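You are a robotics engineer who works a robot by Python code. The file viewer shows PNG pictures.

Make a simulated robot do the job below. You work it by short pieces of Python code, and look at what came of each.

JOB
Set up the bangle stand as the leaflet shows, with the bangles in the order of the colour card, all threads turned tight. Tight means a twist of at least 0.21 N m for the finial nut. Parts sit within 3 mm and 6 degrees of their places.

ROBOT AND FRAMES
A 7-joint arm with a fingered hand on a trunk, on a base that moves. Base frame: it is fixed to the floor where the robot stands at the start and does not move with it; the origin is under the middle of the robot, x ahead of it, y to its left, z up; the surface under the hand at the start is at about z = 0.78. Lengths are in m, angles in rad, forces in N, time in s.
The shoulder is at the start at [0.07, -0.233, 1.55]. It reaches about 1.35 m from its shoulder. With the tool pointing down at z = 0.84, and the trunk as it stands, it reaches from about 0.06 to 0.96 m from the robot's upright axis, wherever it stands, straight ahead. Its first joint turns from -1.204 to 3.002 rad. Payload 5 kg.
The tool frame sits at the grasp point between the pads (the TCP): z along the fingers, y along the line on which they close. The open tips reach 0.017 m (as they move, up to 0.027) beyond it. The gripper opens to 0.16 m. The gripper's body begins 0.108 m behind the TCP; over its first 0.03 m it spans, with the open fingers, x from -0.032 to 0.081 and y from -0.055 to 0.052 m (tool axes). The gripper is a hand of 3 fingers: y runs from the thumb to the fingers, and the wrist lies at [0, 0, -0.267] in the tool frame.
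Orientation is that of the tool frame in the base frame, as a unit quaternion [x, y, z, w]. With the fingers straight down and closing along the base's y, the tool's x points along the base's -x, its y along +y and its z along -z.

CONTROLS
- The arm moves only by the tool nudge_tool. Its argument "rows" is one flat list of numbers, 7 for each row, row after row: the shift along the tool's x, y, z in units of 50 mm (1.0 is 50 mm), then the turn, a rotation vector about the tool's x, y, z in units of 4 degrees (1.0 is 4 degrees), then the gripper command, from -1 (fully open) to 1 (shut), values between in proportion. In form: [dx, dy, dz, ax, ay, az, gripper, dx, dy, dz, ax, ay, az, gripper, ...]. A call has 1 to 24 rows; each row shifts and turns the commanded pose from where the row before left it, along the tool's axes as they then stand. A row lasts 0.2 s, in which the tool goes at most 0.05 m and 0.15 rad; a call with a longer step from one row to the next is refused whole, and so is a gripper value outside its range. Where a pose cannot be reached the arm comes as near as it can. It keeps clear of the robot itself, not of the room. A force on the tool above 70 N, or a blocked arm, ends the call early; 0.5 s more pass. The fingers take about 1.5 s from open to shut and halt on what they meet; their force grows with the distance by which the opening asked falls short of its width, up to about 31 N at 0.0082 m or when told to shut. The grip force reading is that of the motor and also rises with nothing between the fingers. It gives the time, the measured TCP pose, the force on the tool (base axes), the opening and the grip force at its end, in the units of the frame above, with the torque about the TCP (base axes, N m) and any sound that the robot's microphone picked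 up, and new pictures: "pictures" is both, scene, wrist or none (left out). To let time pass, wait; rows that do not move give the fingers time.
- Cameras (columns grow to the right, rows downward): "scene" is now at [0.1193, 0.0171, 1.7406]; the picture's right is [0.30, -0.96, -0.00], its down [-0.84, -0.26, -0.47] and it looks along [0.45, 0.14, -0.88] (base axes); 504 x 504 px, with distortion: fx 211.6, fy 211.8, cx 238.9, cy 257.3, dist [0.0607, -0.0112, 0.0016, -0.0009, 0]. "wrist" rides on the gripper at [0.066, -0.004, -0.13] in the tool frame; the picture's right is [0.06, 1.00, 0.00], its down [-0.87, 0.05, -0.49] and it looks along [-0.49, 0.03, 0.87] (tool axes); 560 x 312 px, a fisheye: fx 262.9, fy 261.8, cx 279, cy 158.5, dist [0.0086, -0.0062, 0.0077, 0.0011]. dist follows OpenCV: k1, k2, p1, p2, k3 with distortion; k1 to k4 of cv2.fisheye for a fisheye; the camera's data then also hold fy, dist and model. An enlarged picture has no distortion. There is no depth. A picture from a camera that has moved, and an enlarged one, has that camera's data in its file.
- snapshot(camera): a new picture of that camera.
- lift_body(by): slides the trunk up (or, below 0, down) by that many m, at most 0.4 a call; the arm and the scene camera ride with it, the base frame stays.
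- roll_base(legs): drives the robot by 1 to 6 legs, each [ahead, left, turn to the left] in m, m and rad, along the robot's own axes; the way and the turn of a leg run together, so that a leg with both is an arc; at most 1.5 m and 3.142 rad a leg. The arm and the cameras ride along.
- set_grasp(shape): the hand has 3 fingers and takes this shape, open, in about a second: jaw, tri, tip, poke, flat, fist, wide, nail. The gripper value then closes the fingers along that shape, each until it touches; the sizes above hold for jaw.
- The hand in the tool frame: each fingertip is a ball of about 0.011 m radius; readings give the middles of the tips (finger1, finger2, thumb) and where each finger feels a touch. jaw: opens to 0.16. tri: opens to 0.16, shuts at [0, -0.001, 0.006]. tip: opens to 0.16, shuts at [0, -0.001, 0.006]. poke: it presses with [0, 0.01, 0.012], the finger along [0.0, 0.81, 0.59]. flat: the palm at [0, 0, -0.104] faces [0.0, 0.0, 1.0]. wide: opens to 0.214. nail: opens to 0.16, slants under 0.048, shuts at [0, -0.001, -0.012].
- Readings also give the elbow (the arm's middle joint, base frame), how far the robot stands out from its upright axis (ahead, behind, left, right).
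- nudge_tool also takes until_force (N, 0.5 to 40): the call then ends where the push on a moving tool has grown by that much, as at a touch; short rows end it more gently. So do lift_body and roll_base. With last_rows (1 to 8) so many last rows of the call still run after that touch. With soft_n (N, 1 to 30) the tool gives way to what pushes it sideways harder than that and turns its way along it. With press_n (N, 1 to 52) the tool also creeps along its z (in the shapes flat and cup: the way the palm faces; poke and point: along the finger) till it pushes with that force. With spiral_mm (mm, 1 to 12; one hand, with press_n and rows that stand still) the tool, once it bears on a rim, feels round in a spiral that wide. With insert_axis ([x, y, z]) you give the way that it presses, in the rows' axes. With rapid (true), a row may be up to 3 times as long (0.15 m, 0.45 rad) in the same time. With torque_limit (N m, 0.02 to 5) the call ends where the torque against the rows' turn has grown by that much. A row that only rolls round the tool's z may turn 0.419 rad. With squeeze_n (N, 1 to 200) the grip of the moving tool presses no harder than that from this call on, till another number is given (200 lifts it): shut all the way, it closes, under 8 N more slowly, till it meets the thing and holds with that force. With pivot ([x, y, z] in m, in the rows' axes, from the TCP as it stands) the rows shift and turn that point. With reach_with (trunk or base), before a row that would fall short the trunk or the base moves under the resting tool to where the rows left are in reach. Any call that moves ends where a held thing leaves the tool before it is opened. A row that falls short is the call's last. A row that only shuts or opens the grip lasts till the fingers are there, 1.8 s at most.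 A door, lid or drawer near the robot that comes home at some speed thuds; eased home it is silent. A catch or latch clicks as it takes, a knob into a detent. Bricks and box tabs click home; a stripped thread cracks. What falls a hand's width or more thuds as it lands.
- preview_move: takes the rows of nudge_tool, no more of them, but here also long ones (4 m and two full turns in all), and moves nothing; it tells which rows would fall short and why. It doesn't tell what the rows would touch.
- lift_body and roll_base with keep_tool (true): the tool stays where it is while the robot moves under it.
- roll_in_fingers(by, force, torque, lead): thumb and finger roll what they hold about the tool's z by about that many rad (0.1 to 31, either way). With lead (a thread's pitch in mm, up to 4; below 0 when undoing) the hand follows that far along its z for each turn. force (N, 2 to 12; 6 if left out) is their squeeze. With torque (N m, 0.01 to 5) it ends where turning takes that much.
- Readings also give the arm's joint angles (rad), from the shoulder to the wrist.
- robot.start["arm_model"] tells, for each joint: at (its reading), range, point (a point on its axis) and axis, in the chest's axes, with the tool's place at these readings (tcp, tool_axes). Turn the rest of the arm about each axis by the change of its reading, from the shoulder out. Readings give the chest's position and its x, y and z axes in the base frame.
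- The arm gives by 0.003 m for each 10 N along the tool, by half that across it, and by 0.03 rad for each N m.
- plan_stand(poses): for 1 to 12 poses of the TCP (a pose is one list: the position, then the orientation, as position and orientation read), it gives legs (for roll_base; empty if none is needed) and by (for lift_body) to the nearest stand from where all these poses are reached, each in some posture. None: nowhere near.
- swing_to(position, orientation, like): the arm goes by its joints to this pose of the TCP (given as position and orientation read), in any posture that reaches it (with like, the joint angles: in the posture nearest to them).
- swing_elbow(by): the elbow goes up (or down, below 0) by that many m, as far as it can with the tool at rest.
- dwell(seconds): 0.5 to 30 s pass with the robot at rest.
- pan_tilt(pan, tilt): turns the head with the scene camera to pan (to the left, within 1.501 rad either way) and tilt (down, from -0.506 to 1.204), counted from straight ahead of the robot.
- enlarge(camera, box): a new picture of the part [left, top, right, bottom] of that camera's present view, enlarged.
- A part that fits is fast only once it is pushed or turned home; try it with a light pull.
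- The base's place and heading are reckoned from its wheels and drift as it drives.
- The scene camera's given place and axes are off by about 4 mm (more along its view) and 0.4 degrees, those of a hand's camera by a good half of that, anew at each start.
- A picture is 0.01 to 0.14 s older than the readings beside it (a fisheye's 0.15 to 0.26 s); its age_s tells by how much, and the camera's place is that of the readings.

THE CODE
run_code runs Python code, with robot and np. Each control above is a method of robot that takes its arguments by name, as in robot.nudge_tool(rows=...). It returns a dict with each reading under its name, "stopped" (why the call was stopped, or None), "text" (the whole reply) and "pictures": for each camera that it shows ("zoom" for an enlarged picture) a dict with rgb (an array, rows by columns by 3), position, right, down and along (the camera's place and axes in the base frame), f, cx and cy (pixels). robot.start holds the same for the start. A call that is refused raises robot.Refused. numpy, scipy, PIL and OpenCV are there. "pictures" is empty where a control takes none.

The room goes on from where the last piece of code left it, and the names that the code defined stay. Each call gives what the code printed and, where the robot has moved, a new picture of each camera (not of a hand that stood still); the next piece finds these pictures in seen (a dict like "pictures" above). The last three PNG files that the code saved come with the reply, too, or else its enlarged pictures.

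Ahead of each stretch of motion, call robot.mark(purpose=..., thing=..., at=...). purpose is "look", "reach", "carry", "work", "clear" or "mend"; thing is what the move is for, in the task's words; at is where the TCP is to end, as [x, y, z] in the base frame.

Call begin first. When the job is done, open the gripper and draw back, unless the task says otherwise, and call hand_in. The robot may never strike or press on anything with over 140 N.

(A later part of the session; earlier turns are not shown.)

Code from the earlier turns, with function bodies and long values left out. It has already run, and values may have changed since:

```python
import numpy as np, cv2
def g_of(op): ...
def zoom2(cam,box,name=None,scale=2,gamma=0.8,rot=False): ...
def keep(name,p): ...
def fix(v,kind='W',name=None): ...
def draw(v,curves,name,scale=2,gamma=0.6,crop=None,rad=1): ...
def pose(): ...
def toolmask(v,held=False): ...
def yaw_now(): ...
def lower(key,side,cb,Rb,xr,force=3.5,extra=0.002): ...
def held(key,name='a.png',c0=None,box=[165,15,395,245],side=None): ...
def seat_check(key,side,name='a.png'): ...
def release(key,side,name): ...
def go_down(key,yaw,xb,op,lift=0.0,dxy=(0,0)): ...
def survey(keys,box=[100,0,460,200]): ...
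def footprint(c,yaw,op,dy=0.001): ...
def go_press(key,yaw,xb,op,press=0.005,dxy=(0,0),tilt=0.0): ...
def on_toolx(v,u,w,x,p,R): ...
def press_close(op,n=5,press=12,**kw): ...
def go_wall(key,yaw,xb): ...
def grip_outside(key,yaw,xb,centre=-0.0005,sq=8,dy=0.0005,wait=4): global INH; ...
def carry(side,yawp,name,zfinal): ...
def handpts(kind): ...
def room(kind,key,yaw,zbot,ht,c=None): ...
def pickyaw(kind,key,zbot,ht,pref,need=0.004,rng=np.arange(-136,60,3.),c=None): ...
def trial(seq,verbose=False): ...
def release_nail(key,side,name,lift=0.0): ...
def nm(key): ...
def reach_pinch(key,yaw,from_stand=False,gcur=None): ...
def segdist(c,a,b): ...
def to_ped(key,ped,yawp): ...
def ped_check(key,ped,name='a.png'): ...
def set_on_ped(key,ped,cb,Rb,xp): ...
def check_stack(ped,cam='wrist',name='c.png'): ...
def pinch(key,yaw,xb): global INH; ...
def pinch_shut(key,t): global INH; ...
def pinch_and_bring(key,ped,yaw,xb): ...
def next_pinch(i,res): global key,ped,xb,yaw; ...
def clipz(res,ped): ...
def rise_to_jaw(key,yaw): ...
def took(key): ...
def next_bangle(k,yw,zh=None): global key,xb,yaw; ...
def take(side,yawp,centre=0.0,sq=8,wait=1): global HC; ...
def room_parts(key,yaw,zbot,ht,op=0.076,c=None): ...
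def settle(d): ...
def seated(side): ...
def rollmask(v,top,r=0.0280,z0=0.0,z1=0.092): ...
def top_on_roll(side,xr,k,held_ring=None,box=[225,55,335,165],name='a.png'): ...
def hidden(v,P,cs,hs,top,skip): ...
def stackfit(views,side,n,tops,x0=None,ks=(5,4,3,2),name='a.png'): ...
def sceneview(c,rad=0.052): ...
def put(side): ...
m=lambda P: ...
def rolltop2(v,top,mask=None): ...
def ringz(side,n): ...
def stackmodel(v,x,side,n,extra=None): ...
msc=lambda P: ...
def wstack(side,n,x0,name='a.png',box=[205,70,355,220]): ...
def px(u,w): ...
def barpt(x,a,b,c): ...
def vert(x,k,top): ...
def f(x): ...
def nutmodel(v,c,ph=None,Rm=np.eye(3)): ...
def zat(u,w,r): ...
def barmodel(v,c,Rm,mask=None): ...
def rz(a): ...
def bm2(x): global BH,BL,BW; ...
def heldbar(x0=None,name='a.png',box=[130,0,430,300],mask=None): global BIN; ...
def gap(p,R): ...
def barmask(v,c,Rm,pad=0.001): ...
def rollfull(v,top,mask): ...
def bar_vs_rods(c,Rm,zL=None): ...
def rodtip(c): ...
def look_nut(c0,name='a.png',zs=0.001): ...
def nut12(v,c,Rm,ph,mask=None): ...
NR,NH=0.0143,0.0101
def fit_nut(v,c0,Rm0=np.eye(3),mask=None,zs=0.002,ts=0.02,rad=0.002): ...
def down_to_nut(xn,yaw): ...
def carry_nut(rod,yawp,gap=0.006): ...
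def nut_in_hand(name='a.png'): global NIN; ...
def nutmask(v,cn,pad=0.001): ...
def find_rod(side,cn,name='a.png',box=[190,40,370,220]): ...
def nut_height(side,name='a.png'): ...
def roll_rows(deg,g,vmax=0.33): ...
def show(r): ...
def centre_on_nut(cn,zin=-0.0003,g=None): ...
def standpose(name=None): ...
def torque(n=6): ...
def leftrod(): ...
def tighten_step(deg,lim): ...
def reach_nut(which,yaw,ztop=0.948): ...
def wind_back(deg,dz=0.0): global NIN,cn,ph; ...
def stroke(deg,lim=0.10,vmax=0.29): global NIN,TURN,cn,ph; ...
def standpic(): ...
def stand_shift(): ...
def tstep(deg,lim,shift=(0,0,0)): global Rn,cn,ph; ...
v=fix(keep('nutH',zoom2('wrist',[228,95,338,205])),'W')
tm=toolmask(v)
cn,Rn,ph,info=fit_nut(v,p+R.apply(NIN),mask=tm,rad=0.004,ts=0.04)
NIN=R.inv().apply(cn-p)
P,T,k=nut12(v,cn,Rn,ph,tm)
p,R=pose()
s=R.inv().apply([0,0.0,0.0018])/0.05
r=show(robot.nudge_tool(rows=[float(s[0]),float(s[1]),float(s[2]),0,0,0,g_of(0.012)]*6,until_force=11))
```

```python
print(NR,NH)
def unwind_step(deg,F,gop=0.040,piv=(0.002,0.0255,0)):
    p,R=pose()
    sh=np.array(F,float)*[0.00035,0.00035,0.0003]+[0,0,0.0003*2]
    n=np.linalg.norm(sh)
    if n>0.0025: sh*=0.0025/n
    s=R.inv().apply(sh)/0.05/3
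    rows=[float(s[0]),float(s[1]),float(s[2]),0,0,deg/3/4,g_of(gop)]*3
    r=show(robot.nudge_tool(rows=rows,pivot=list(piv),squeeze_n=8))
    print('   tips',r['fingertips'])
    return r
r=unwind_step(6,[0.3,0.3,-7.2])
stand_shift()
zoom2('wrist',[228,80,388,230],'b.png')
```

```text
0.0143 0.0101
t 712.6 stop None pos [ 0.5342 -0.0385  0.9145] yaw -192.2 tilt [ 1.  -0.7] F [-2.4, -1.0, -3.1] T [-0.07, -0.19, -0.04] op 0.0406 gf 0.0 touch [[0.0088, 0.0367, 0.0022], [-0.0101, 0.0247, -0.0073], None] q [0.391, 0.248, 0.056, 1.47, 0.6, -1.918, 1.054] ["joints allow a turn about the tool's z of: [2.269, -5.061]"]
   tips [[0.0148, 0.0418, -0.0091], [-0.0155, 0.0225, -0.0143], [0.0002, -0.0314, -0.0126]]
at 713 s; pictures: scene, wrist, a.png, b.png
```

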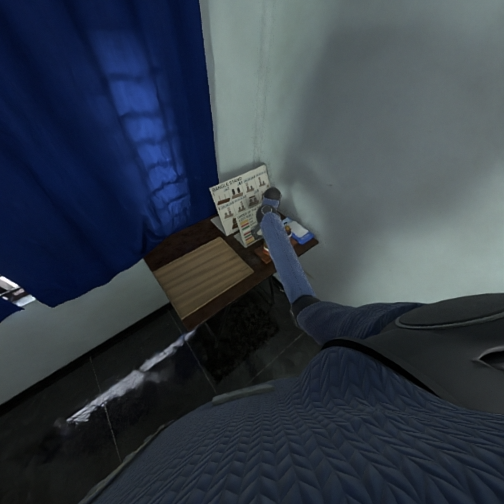

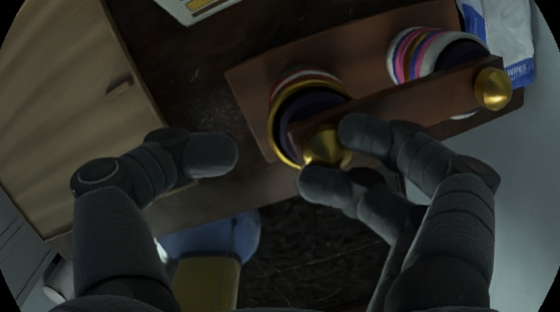

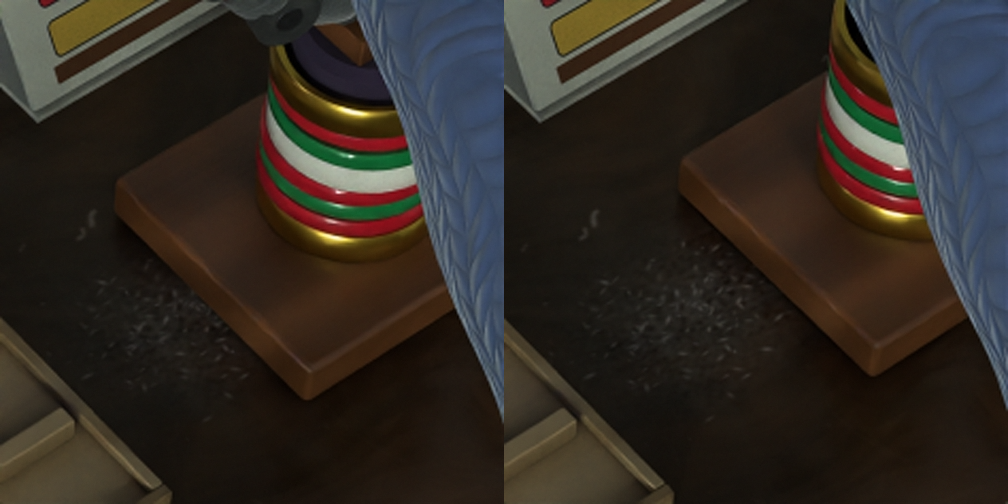

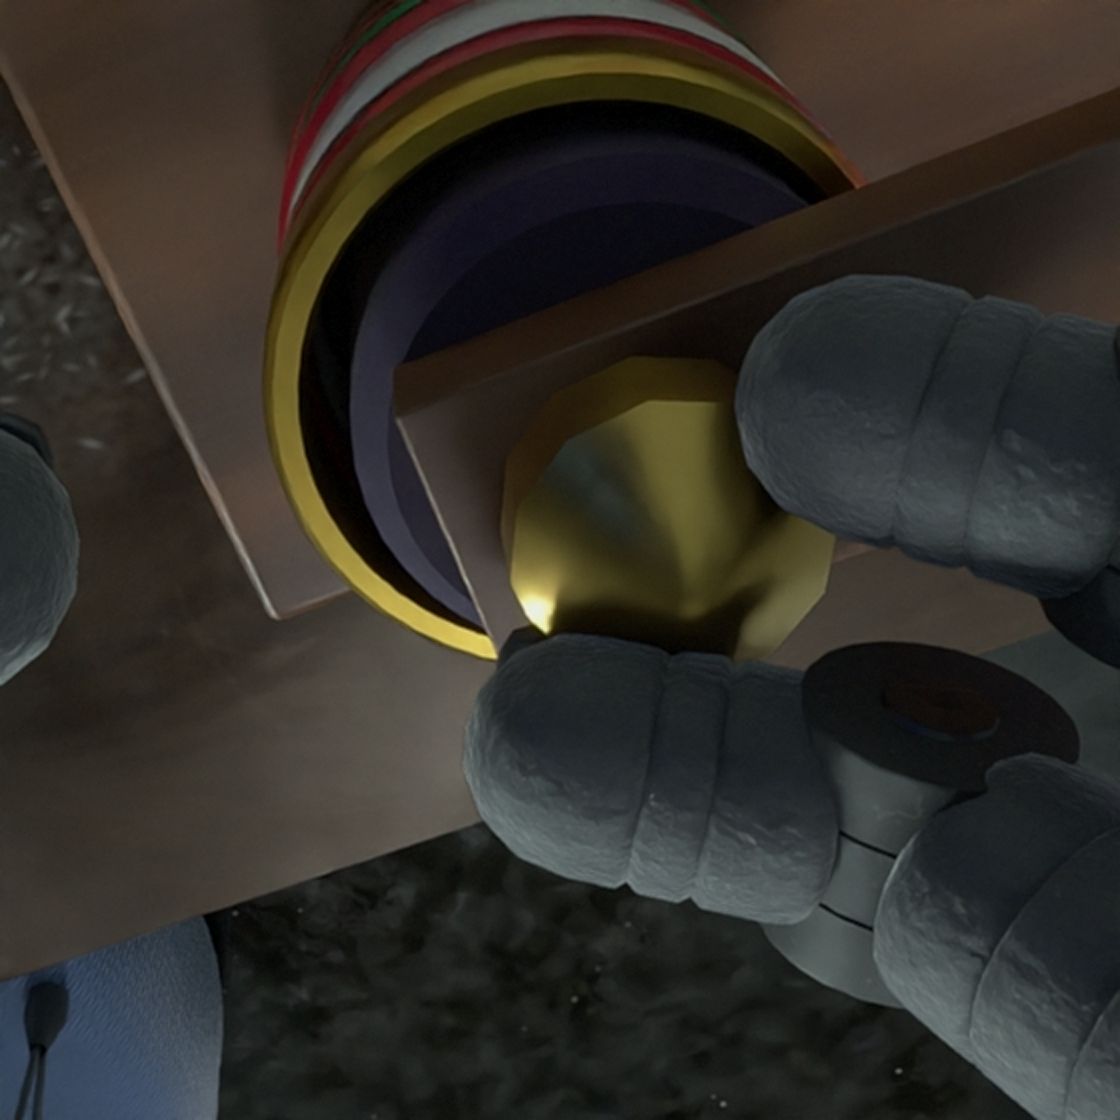

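```python
for i in range(4):
    t=r['touch']
    if t is None or t[0] is None or t[1] is None: break
    r=unwind_step(7,r['ft_force'],gop=0.040)
    F=np.array(r['ft_force']);tz=r['ft_torque'][2]
    if np.linalg.norm(F)>9 or tz>0.30: break
stand_shift()
zoom2('wrist',[228,80,388,230],'b.png')
```

```text
t 713.7 stop None pos [ 0.5378 -0.0398  0.9151] yaw -199.3 tilt [ 1.  -1.2] F [-2.1, -4.0, -3.7] T [-0.16, -0.27, -0.03] op 0.042 gf 0.0 touch [[0.0091, 0.0346, 0.0023], [-0.0094, 0.0255, -0.0075], None] q [0.398, 0.262, 0.028, 1.459, 0.649, -1.916, 1.15] ["joints allow a turn about the tool's z of: [2.094, -5.236]"]
   tips [[0.0149, 0.0401, -0.0093], [-0.0151, 0.0237, -0.0152], [0.0002, -0.0314, -0.0126]]
t 714.8 stop None pos [ 0.5397 -0.0427  0.9201] yaw -206.5 tilt [ 0.9 -1.2] F [-0.4, -0.4, 6.1] T [0.05, 0.01, -0.02] op 0.0401 gf 0.0 touch None q [0.41, 0.278, 0.007, 1.447, 0.695, -1.927, 1.243] ["joints allow a turn about the tool's z of: [1.92, -5.411]"]
   tips [[0.0151, 0.0231, -0.0139], [-0.0148, 0.0414, -0.0092], [0.0002, -0.0314, -0.0126]]
Traceback (most recent call last):
  File "code203", line 2, in <module>
    t=r['touch']
      ~^^^^^^^^^
KeyError: 'touch'
at 715 s; pictures: scene, wrist
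```

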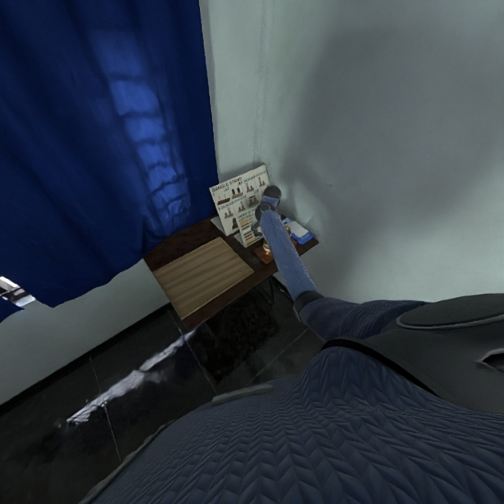

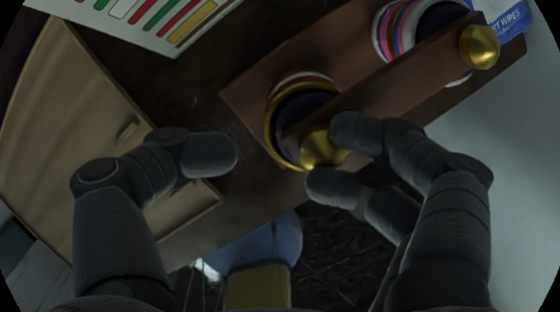

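```python
r=show(robot.dwell(seconds=0.5)); print(r['fingertips'])
stand_shift()
zoom2('wrist',[228,80,388,230],'b.png')
```

```text
t 715.3 stop None pos [ 0.5391 -0.0421  0.9165] yaw -206.4 tilt [ 0.7 -0.9] F [-2.4, -3.2, 4.0] T [-0.12, -0.01, -0.02] op 0.041 gf 0.1 touch [[0.0089, 0.0245, -0.0054], [-0.009, 0.0348, 0.0002], None] q [0.41, 0.272, 0.012, 1.443, 0.693, -1.93, 1.239] []
[[0.0152, 0.0212, -0.016], [-0.0158, 0.04, -0.0088], [0.0002, -0.0314, -0.0126]]
at 715 s; pictures: scene, wrist, a.png, b.png
```

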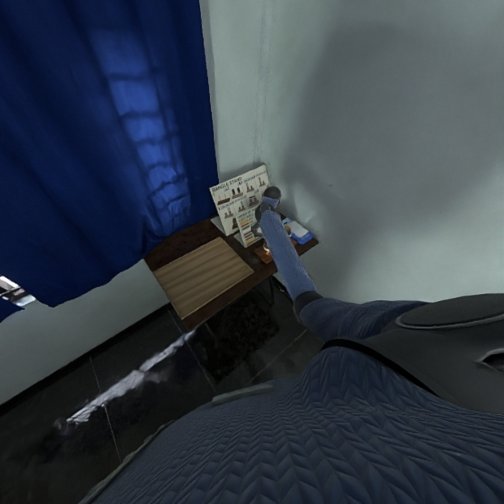

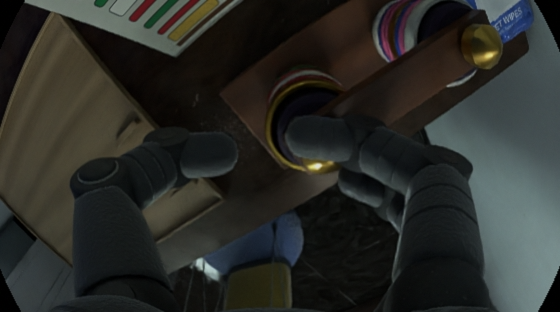

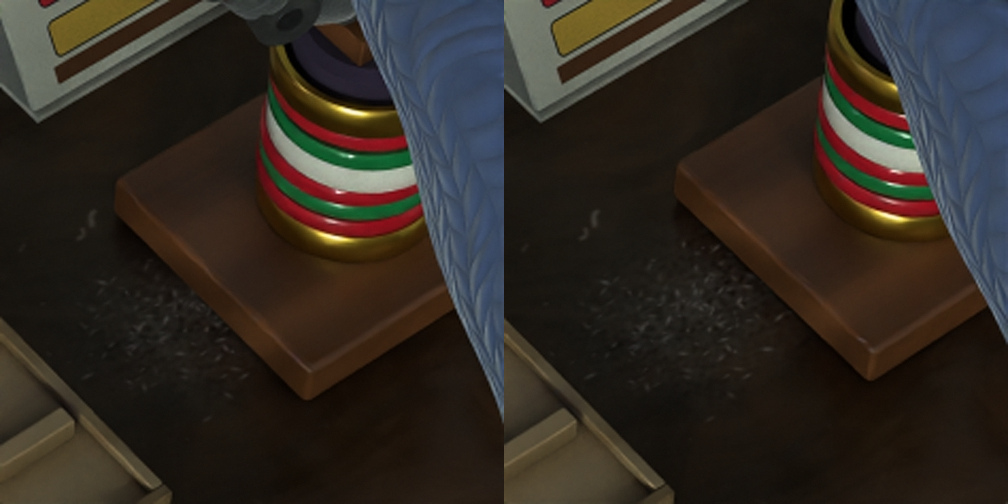

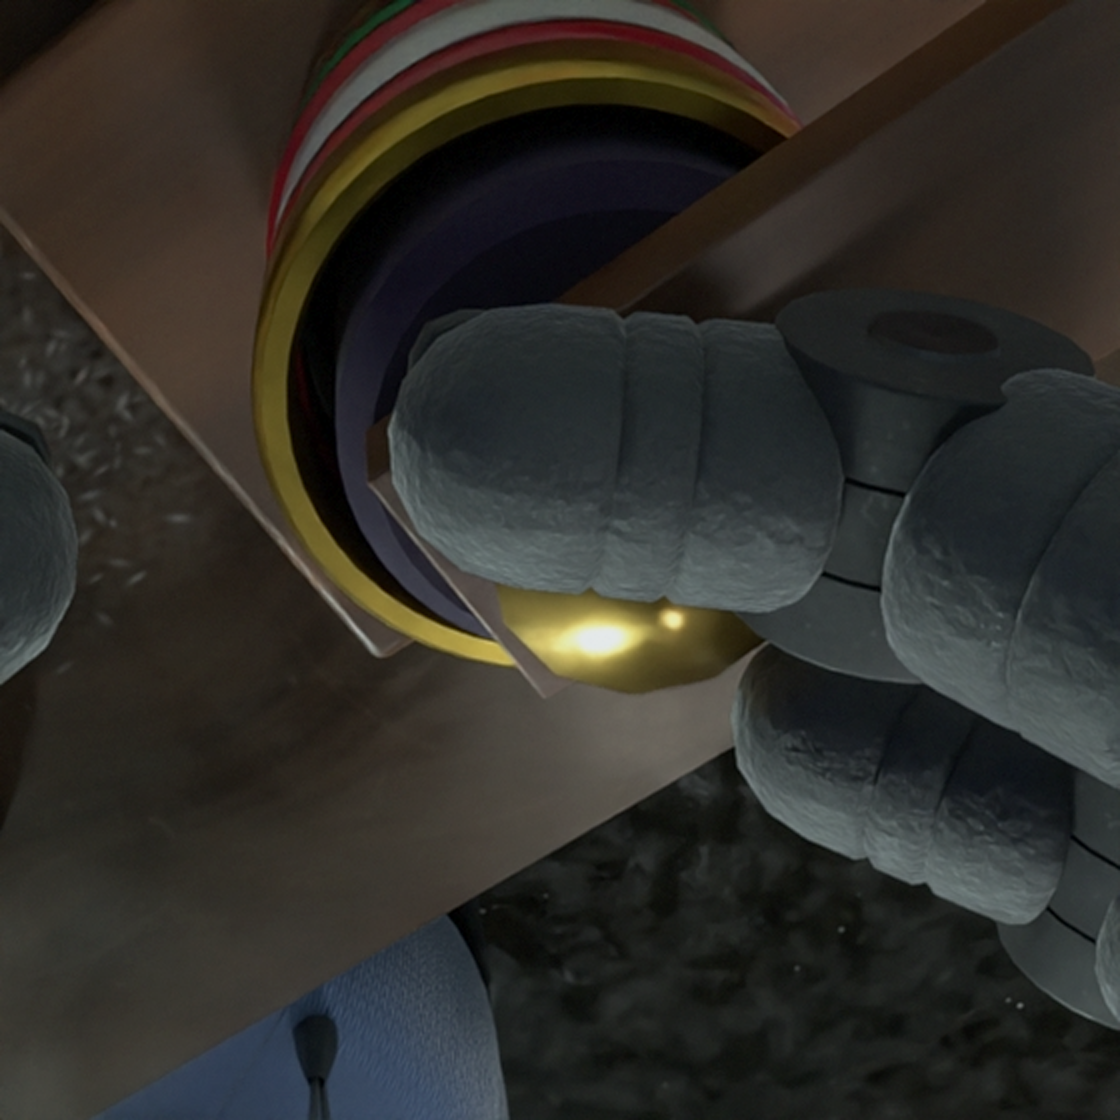

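```python
p,R=pose(); s=(R.inv().apply([0,0.0,0.0016])+[0,0.0004,0])/0.05
r=show(robot.nudge_tool(rows=[float(s[0]),float(s[1]),float(s[2]),0,0,0,g_of(0.040)]*5,until_force=4.5))
print(r['fingertips'])
stand_shift()
zoom2('wrist',[228,80,388,230],'b.png')
```

```text
t 716.7 stop stopped in row 5: the force on the tool changed by as much as was asked; the commanded pose now lies on the row's line, as far along as the tool got pos [ 0.5381 -0.0443  0.9216] yaw -206.4 tilt [ 0.5 -0.7] F [1.4, -0.8, -0.9] T [0.12, 0.03, 0.0] op 0.0404 gf 0.1 touch [[0.0096, 0.0314, 0.0011], [-0.0092, 0.0222, -0.0056], None] q [0.412, 0.278, 0.014, 1.447, 0.691, -1.939, 1.236] ["joints allow a turn about the tool's z of: [1.92, -5.411]"]
[[0.0145, 0.0351, -0.0094], [-0.0149, 0.024, -0.0151], [0.0002, -0.0314, -0.0126]]
at 717 s; pictures: scene, wrist, a.png, b.png
```

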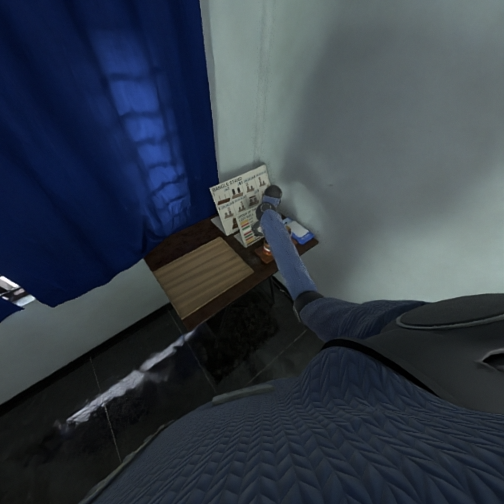

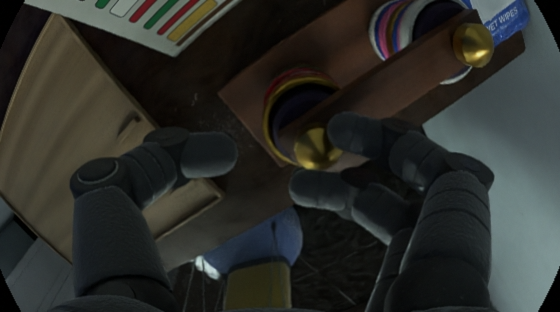

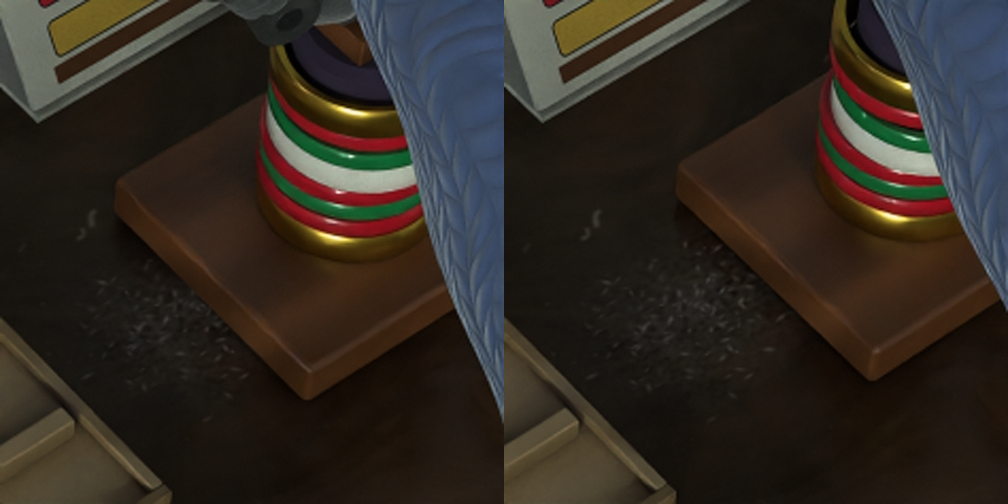

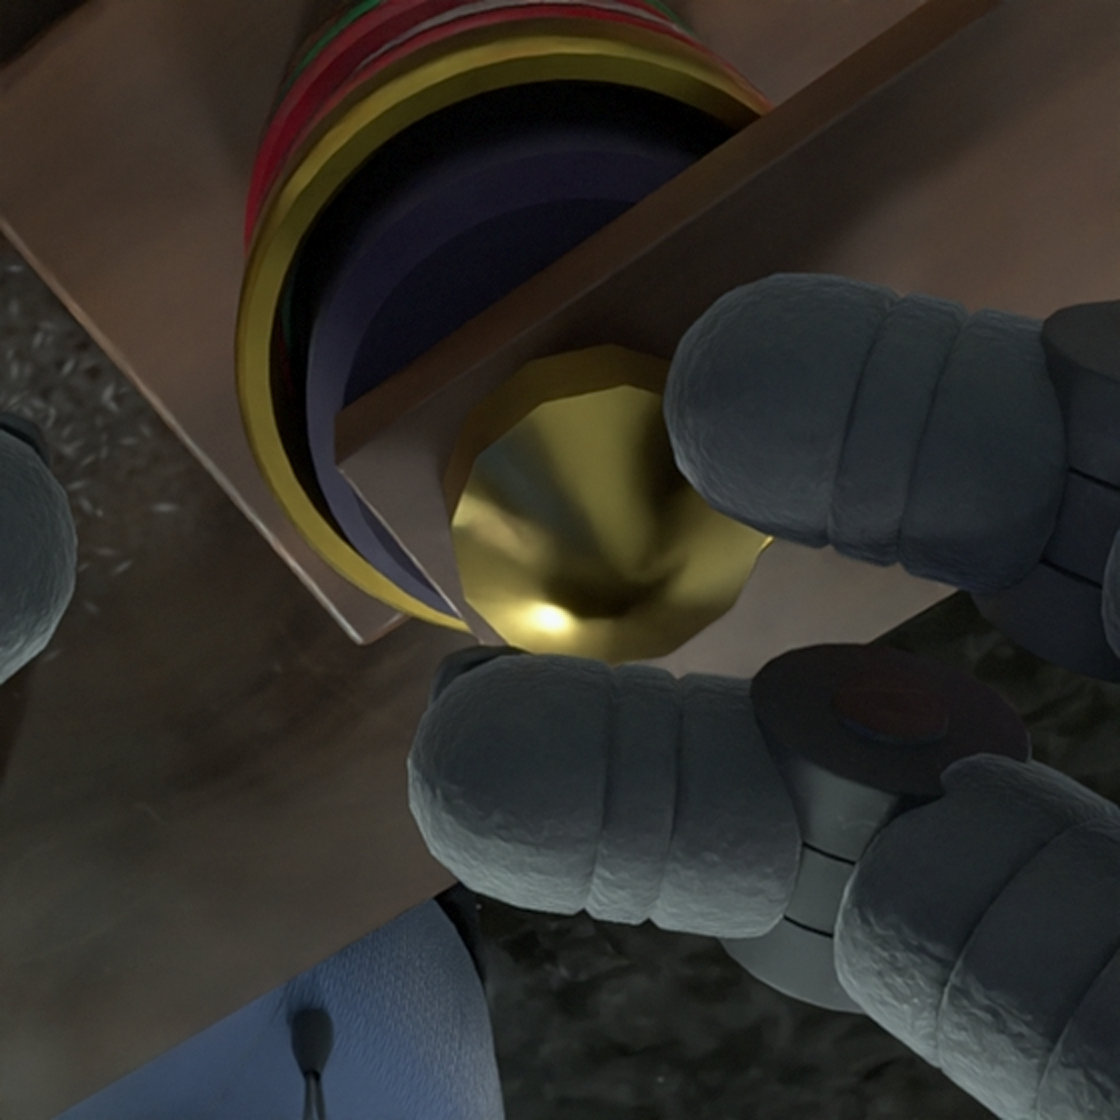

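```python
p,R=pose(); s=R.inv().apply([0,0.0,1.0])/0.05
rows=[]
for dz,op in ((0.002,0.040),(0.003,0.046),(0.004,0.050),(0.004,0.054)):
    rows+=[float(s[0]*dz),float(s[1]*dz),float(s[2]*dz),0,0,0,g_of(op)]
r=show(robot.nudge_tool(rows=rows,until_force=6))
print(r['fingertips'])
stand_shift()
zoom2('wrist',[228,60,388,210],'b.png')
```

```text
t 717.9 stop stopped in row 3: the force on the tool changed by as much as was asked; the commanded pose now lies on the row's line, as far along as the tool got pos [ 0.5389 -0.04    0.9243] yaw -206.0 tilt [0.1 0.1] F [4.5, 5.6, 2.1] T [0.16, 0.17, 0.03] op 0.0488 gf 0.1 touch [[0.0089, 0.0364, 0.0027], [-0.0093, 0.0262, -0.0034], None] q [0.415, 0.274, 0.021, 1.445, 0.688, -1.955, 1.23] ["joints allow a turn about the tool's z of: [1.92, -5.411]"]
[[0.0156, 0.0392, -0.0084], [-0.0145, 0.0305, -0.0147], [0.0, -0.037, -0.0125]]
at 718 s; pictures: scene, wrist, a.png, b.png
```

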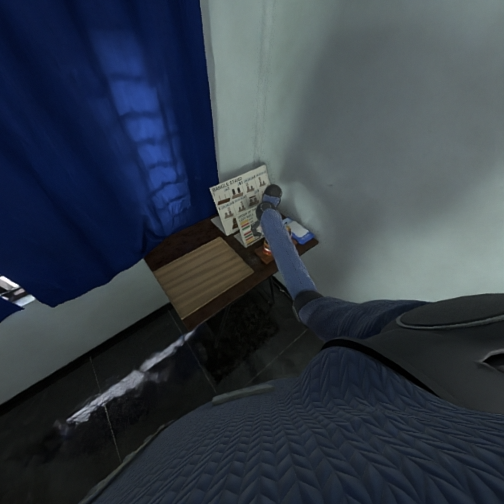

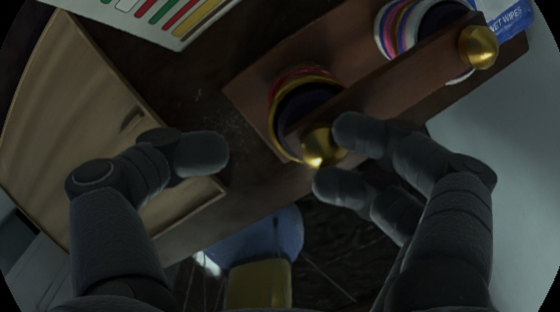

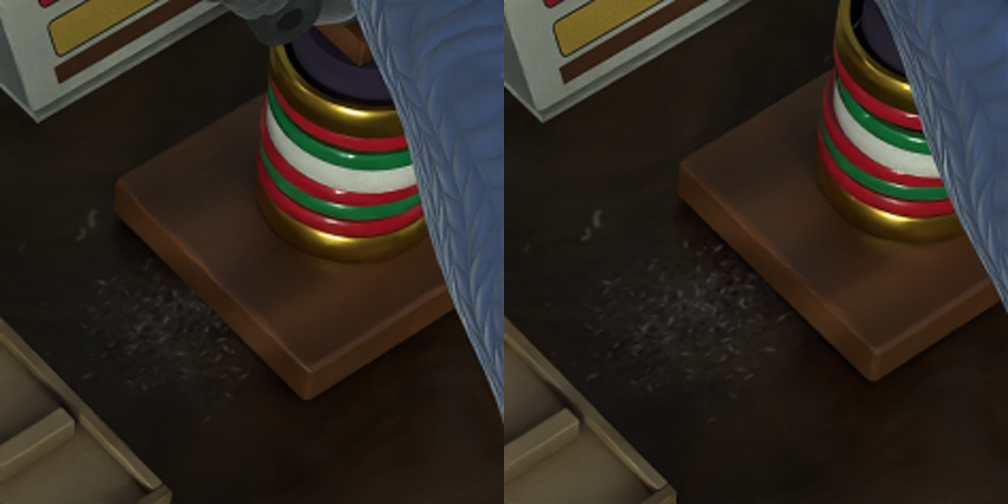

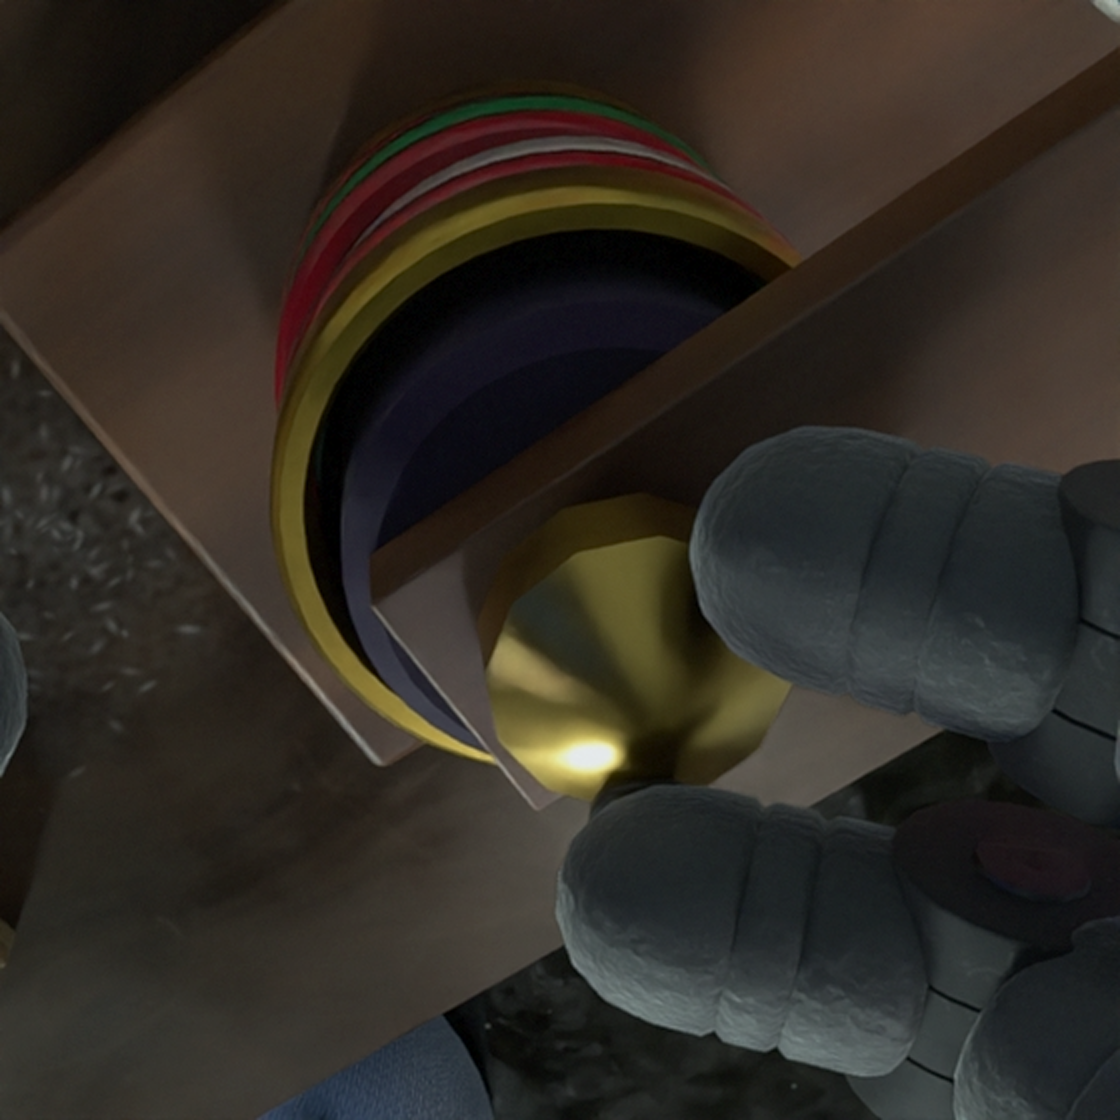

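```python
p,R=pose()
rows=[]
for sh in ([0.0006,0.0007,0.0008],[0.0005,0.0006,0.0012],[0,0,0.0016],[0,0,0.0016]):
    s=R.inv().apply(sh)/0.05
    rows+=[float(s[0]),float(s[1]),float(s[2]),0,0,0,g_of(0.050)]
r=show(robot.nudge_tool(rows=rows))
print(r['fingertips'])
stand_shift()
zoom2('wrist',[228,60,388,210],'b.png')
```

```text
t 719.2 stop None pos [ 0.5379 -0.0406  0.9236] yaw -206.2 tilt [0.1 0.4] F [0.8, 2.8, -8.6] T [0.64, 0.14, 0.03] op 0.0491 gf 0.0 touch [[0.0087, 0.0371, 0.0031], [-0.0088, 0.0282, -0.0033], None] q [0.415, 0.272, 0.021, 1.45, 0.689, -1.96, 1.232] ["joints allow a turn about the tool's z of: [1.92, -5.236]"]
[[0.0151, 0.0399, -0.0081], [-0.0151, 0.0321, -0.0132], [0.0, -0.037, -0.0125]]
at 719 s; pictures: scene, wrist, a.png, b.png
```

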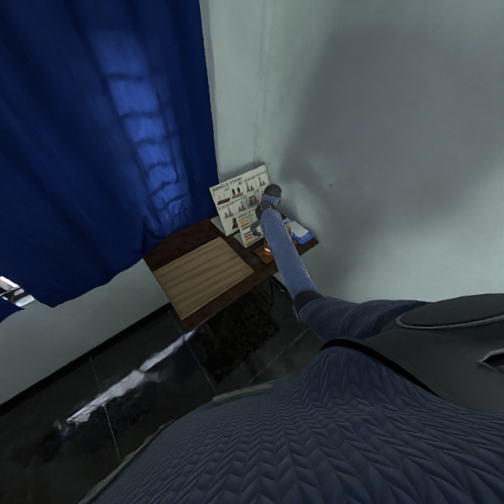

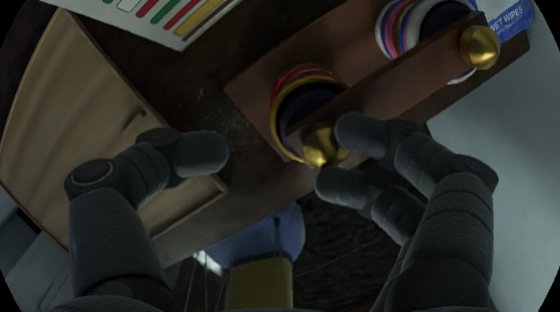

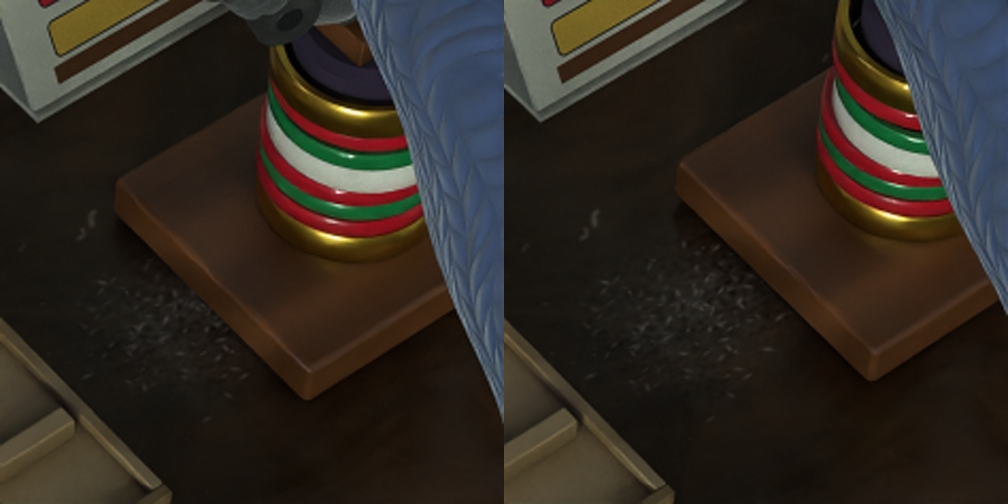

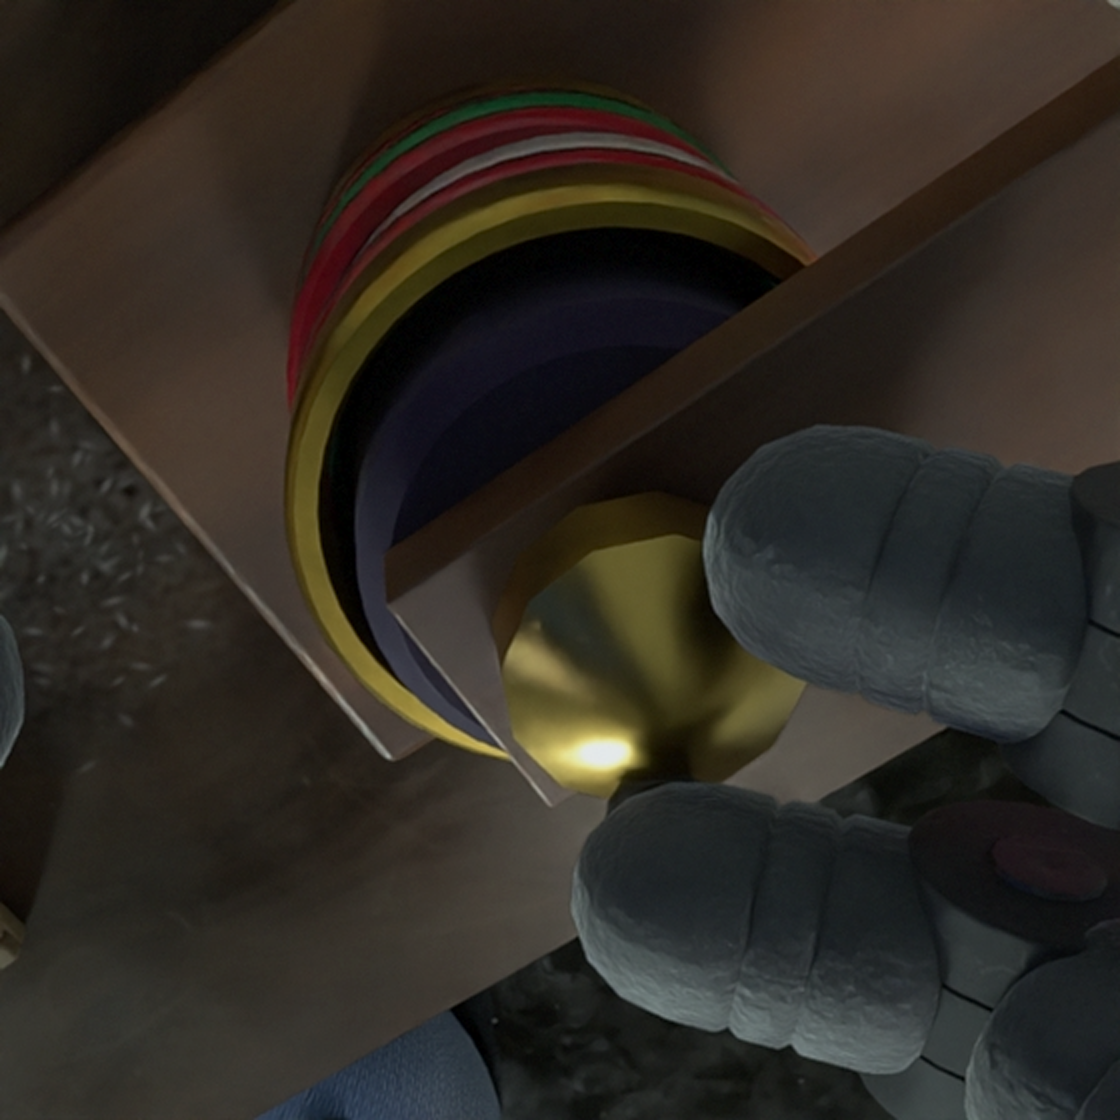

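```python
p,R=pose();v=fix(keep('nutH',zoom2('wrist',[268,95,378,205])),'W')
c2,R2,p2,info=fit_nut(v,p+R.apply([0.0,0.028,0.016]),rad=0.004,ts=0.04)
print('nut',c2,'in tool',(R.inv().apply(c2-p)*1000).round(1),'tilt',np.degrees(R2[:2,2]).round(1),'phase',np.degrees(p2).round(1),info)
P,T,k=nut12(v,c2,R2,p2,None);draw(v,[P[k]],'b.png',scale=1.5)
print([ (j['range']) for j in robot.start['arm_model']['joints']] if 'joints' in robot.start['arm_model'] else robot.start['arm_model'])
ax=np.array([0.5,-0.86,0])*5/4/4
rows=[0,0,0.0004/0.05,float(ax[0]),float(ax[1]),0,g_of(0.05)]*4
print(robot.preview_move(rows=rows)['text'])
zoom2('scene',[245,215,300,270],'a.png')
```

```text
nut [ 0.5215 -0.065   0.9061] in tool [-4.  29.4 17.3] tilt [-1.2 -0.4] phase 4.9 {'n': 49, 'inl': 0.9591836734693877, 'med': 0.10869019552515696}
{'at': [0.43354, -0.1878, -0.24382, 1.54706, -0.14975, -2.01481, -1.13534], 'range': [[-1.15192, 2.96706], [-0.40143, 2.56563], [-2.56563, 2.56563], [0.03491, 2.51327], [-1.46608, 1.46608], [-2.00713, 2.00713], [-3.00197, 3.00197]], 'point': [[0.0638, -0.1433, 0.001], [0.0638, -0.2313, 0.0011], [0.1339, -0.2, -0.1489], [0.33, -0.1181, -0.4818], [0.7137, -0.0086, -0.3331], [0.7906, 0.0274, -0.2921], [0.791, 0.0273, -0.3471]], 'axis': [[0.0, -1.0, 0.0013], [-0.9058, -0.0005, -0.4238], [0.4163, 0.1856, -0.8901], [0.2955, -0.9534, -0.0606], [0.3958, 0.1799, -0.9006], [0.4219, -0.9066, 0.0043], [0.0071, -0.0015, -1.0]], 'slides': [False, False, False, False, False, False, False], 'tcp': [0.7925, 0.027, -0.5588], 'tool_axes': [[-1.0, -0.0001, -0.0071], [0.0, 1.0, -0.0015], [0.0071, -0.0015, -1.0]]}
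every row is in reach
fingertips at the last pose, as now bent (base frame): [[0.535, -0.083, 0.931], [0.512, -0.063, 0.938], [0.556, -0.008, 0.939]]
at 719 s; pictures: scene, wrist, b.png, a.png
```

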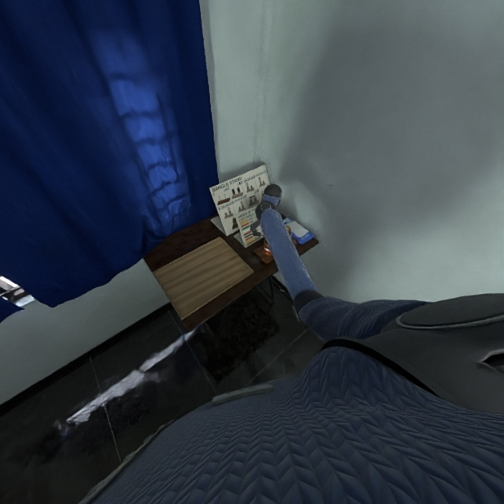

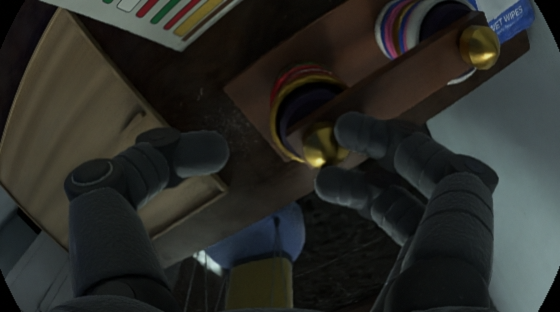

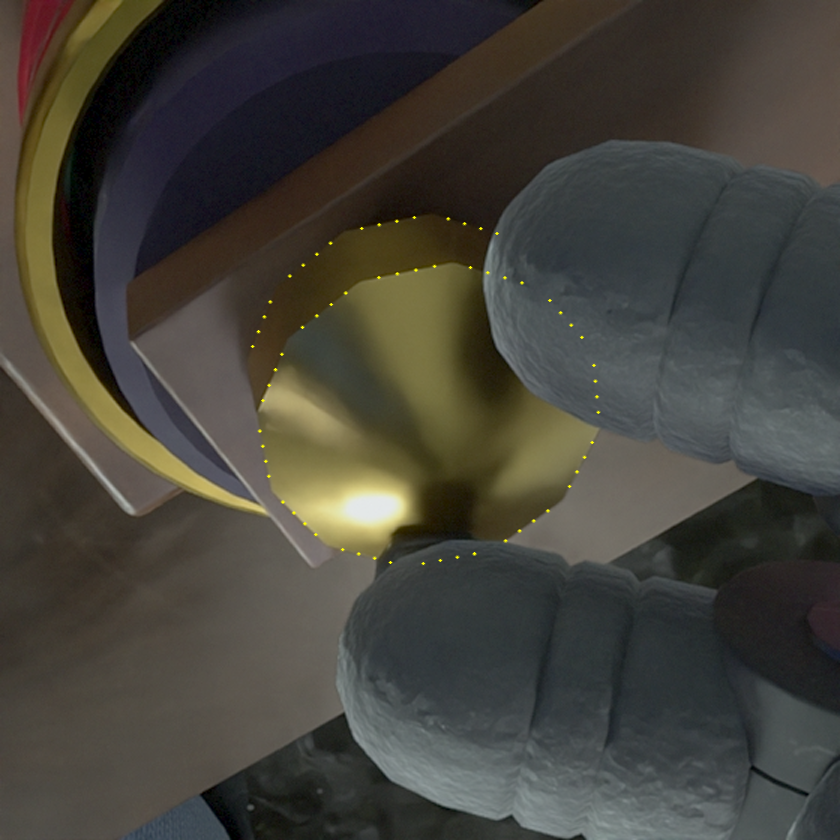

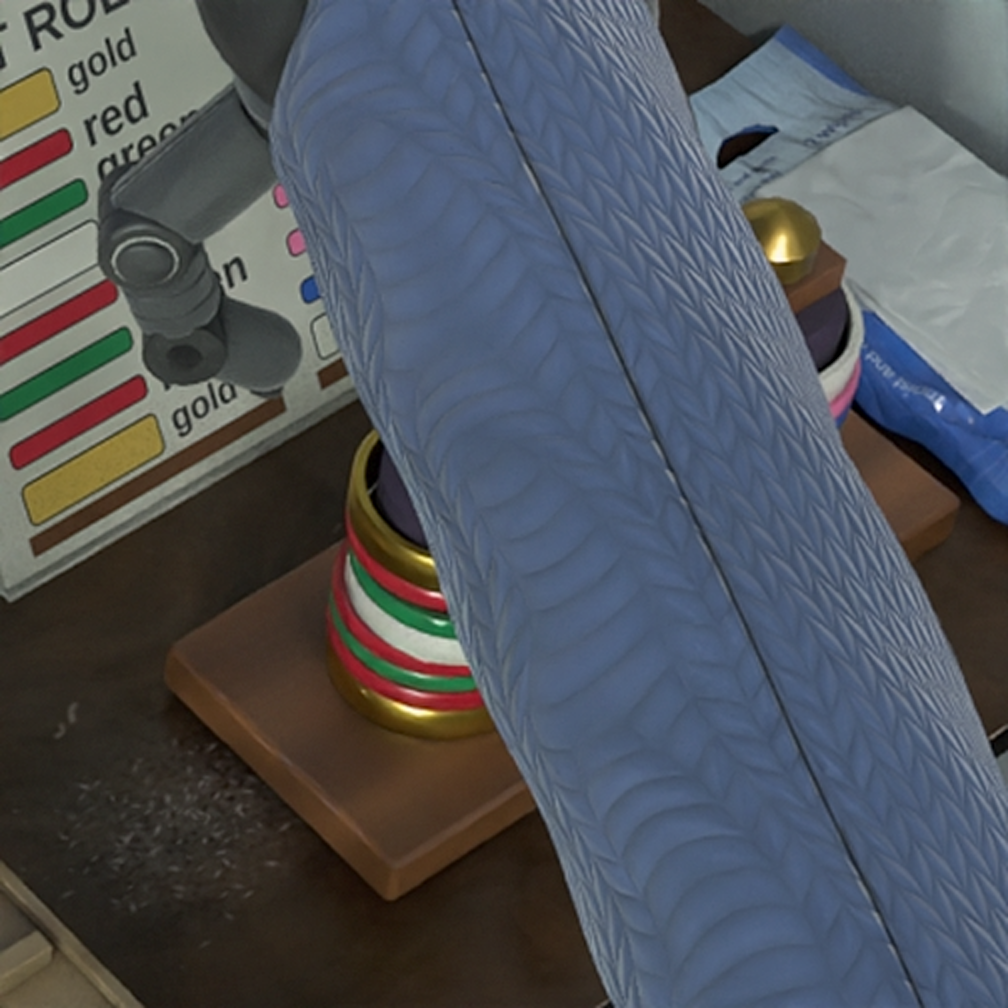

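```python
ax=np.array([0.5,-0.86,0])*3.6/4/4
rows=[0,0,0.0004/0.05,float(ax[0]),float(ax[1]),0,g_of(0.05)]*4
r=show(robot.nudge_tool(rows=rows,pivot=[0.0087,0.0371,0.003]))
print(r['fingertips'])
stand_shift()
zoom2('wrist',[228,60,388,210],'b.png')
```

```text
t 720.5 stop None pos [ 0.5397 -0.0396  0.9254] yaw -206.4 tilt [-1.4  3.2] F [0.6, 1.1, -8.5] T [0.55, 0.14, 0.03] op 0.0493 gf 0.0 touch [[0.0086, 0.0358, 0.0034], [-0.0091, 0.0272, -0.0021], None] q [0.436, 0.264, 0.051, 1.417, 0.681, -1.995, 1.211] ["joints allow a turn about the tool's z of: [1.745, -5.236]"]
[[0.0149, 0.039, -0.0079], [-0.0152, 0.0329, -0.0133], [0.0, -0.037, -0.0125]]
at 720 s; pictures: scene, wrist, a.png, b.png
```

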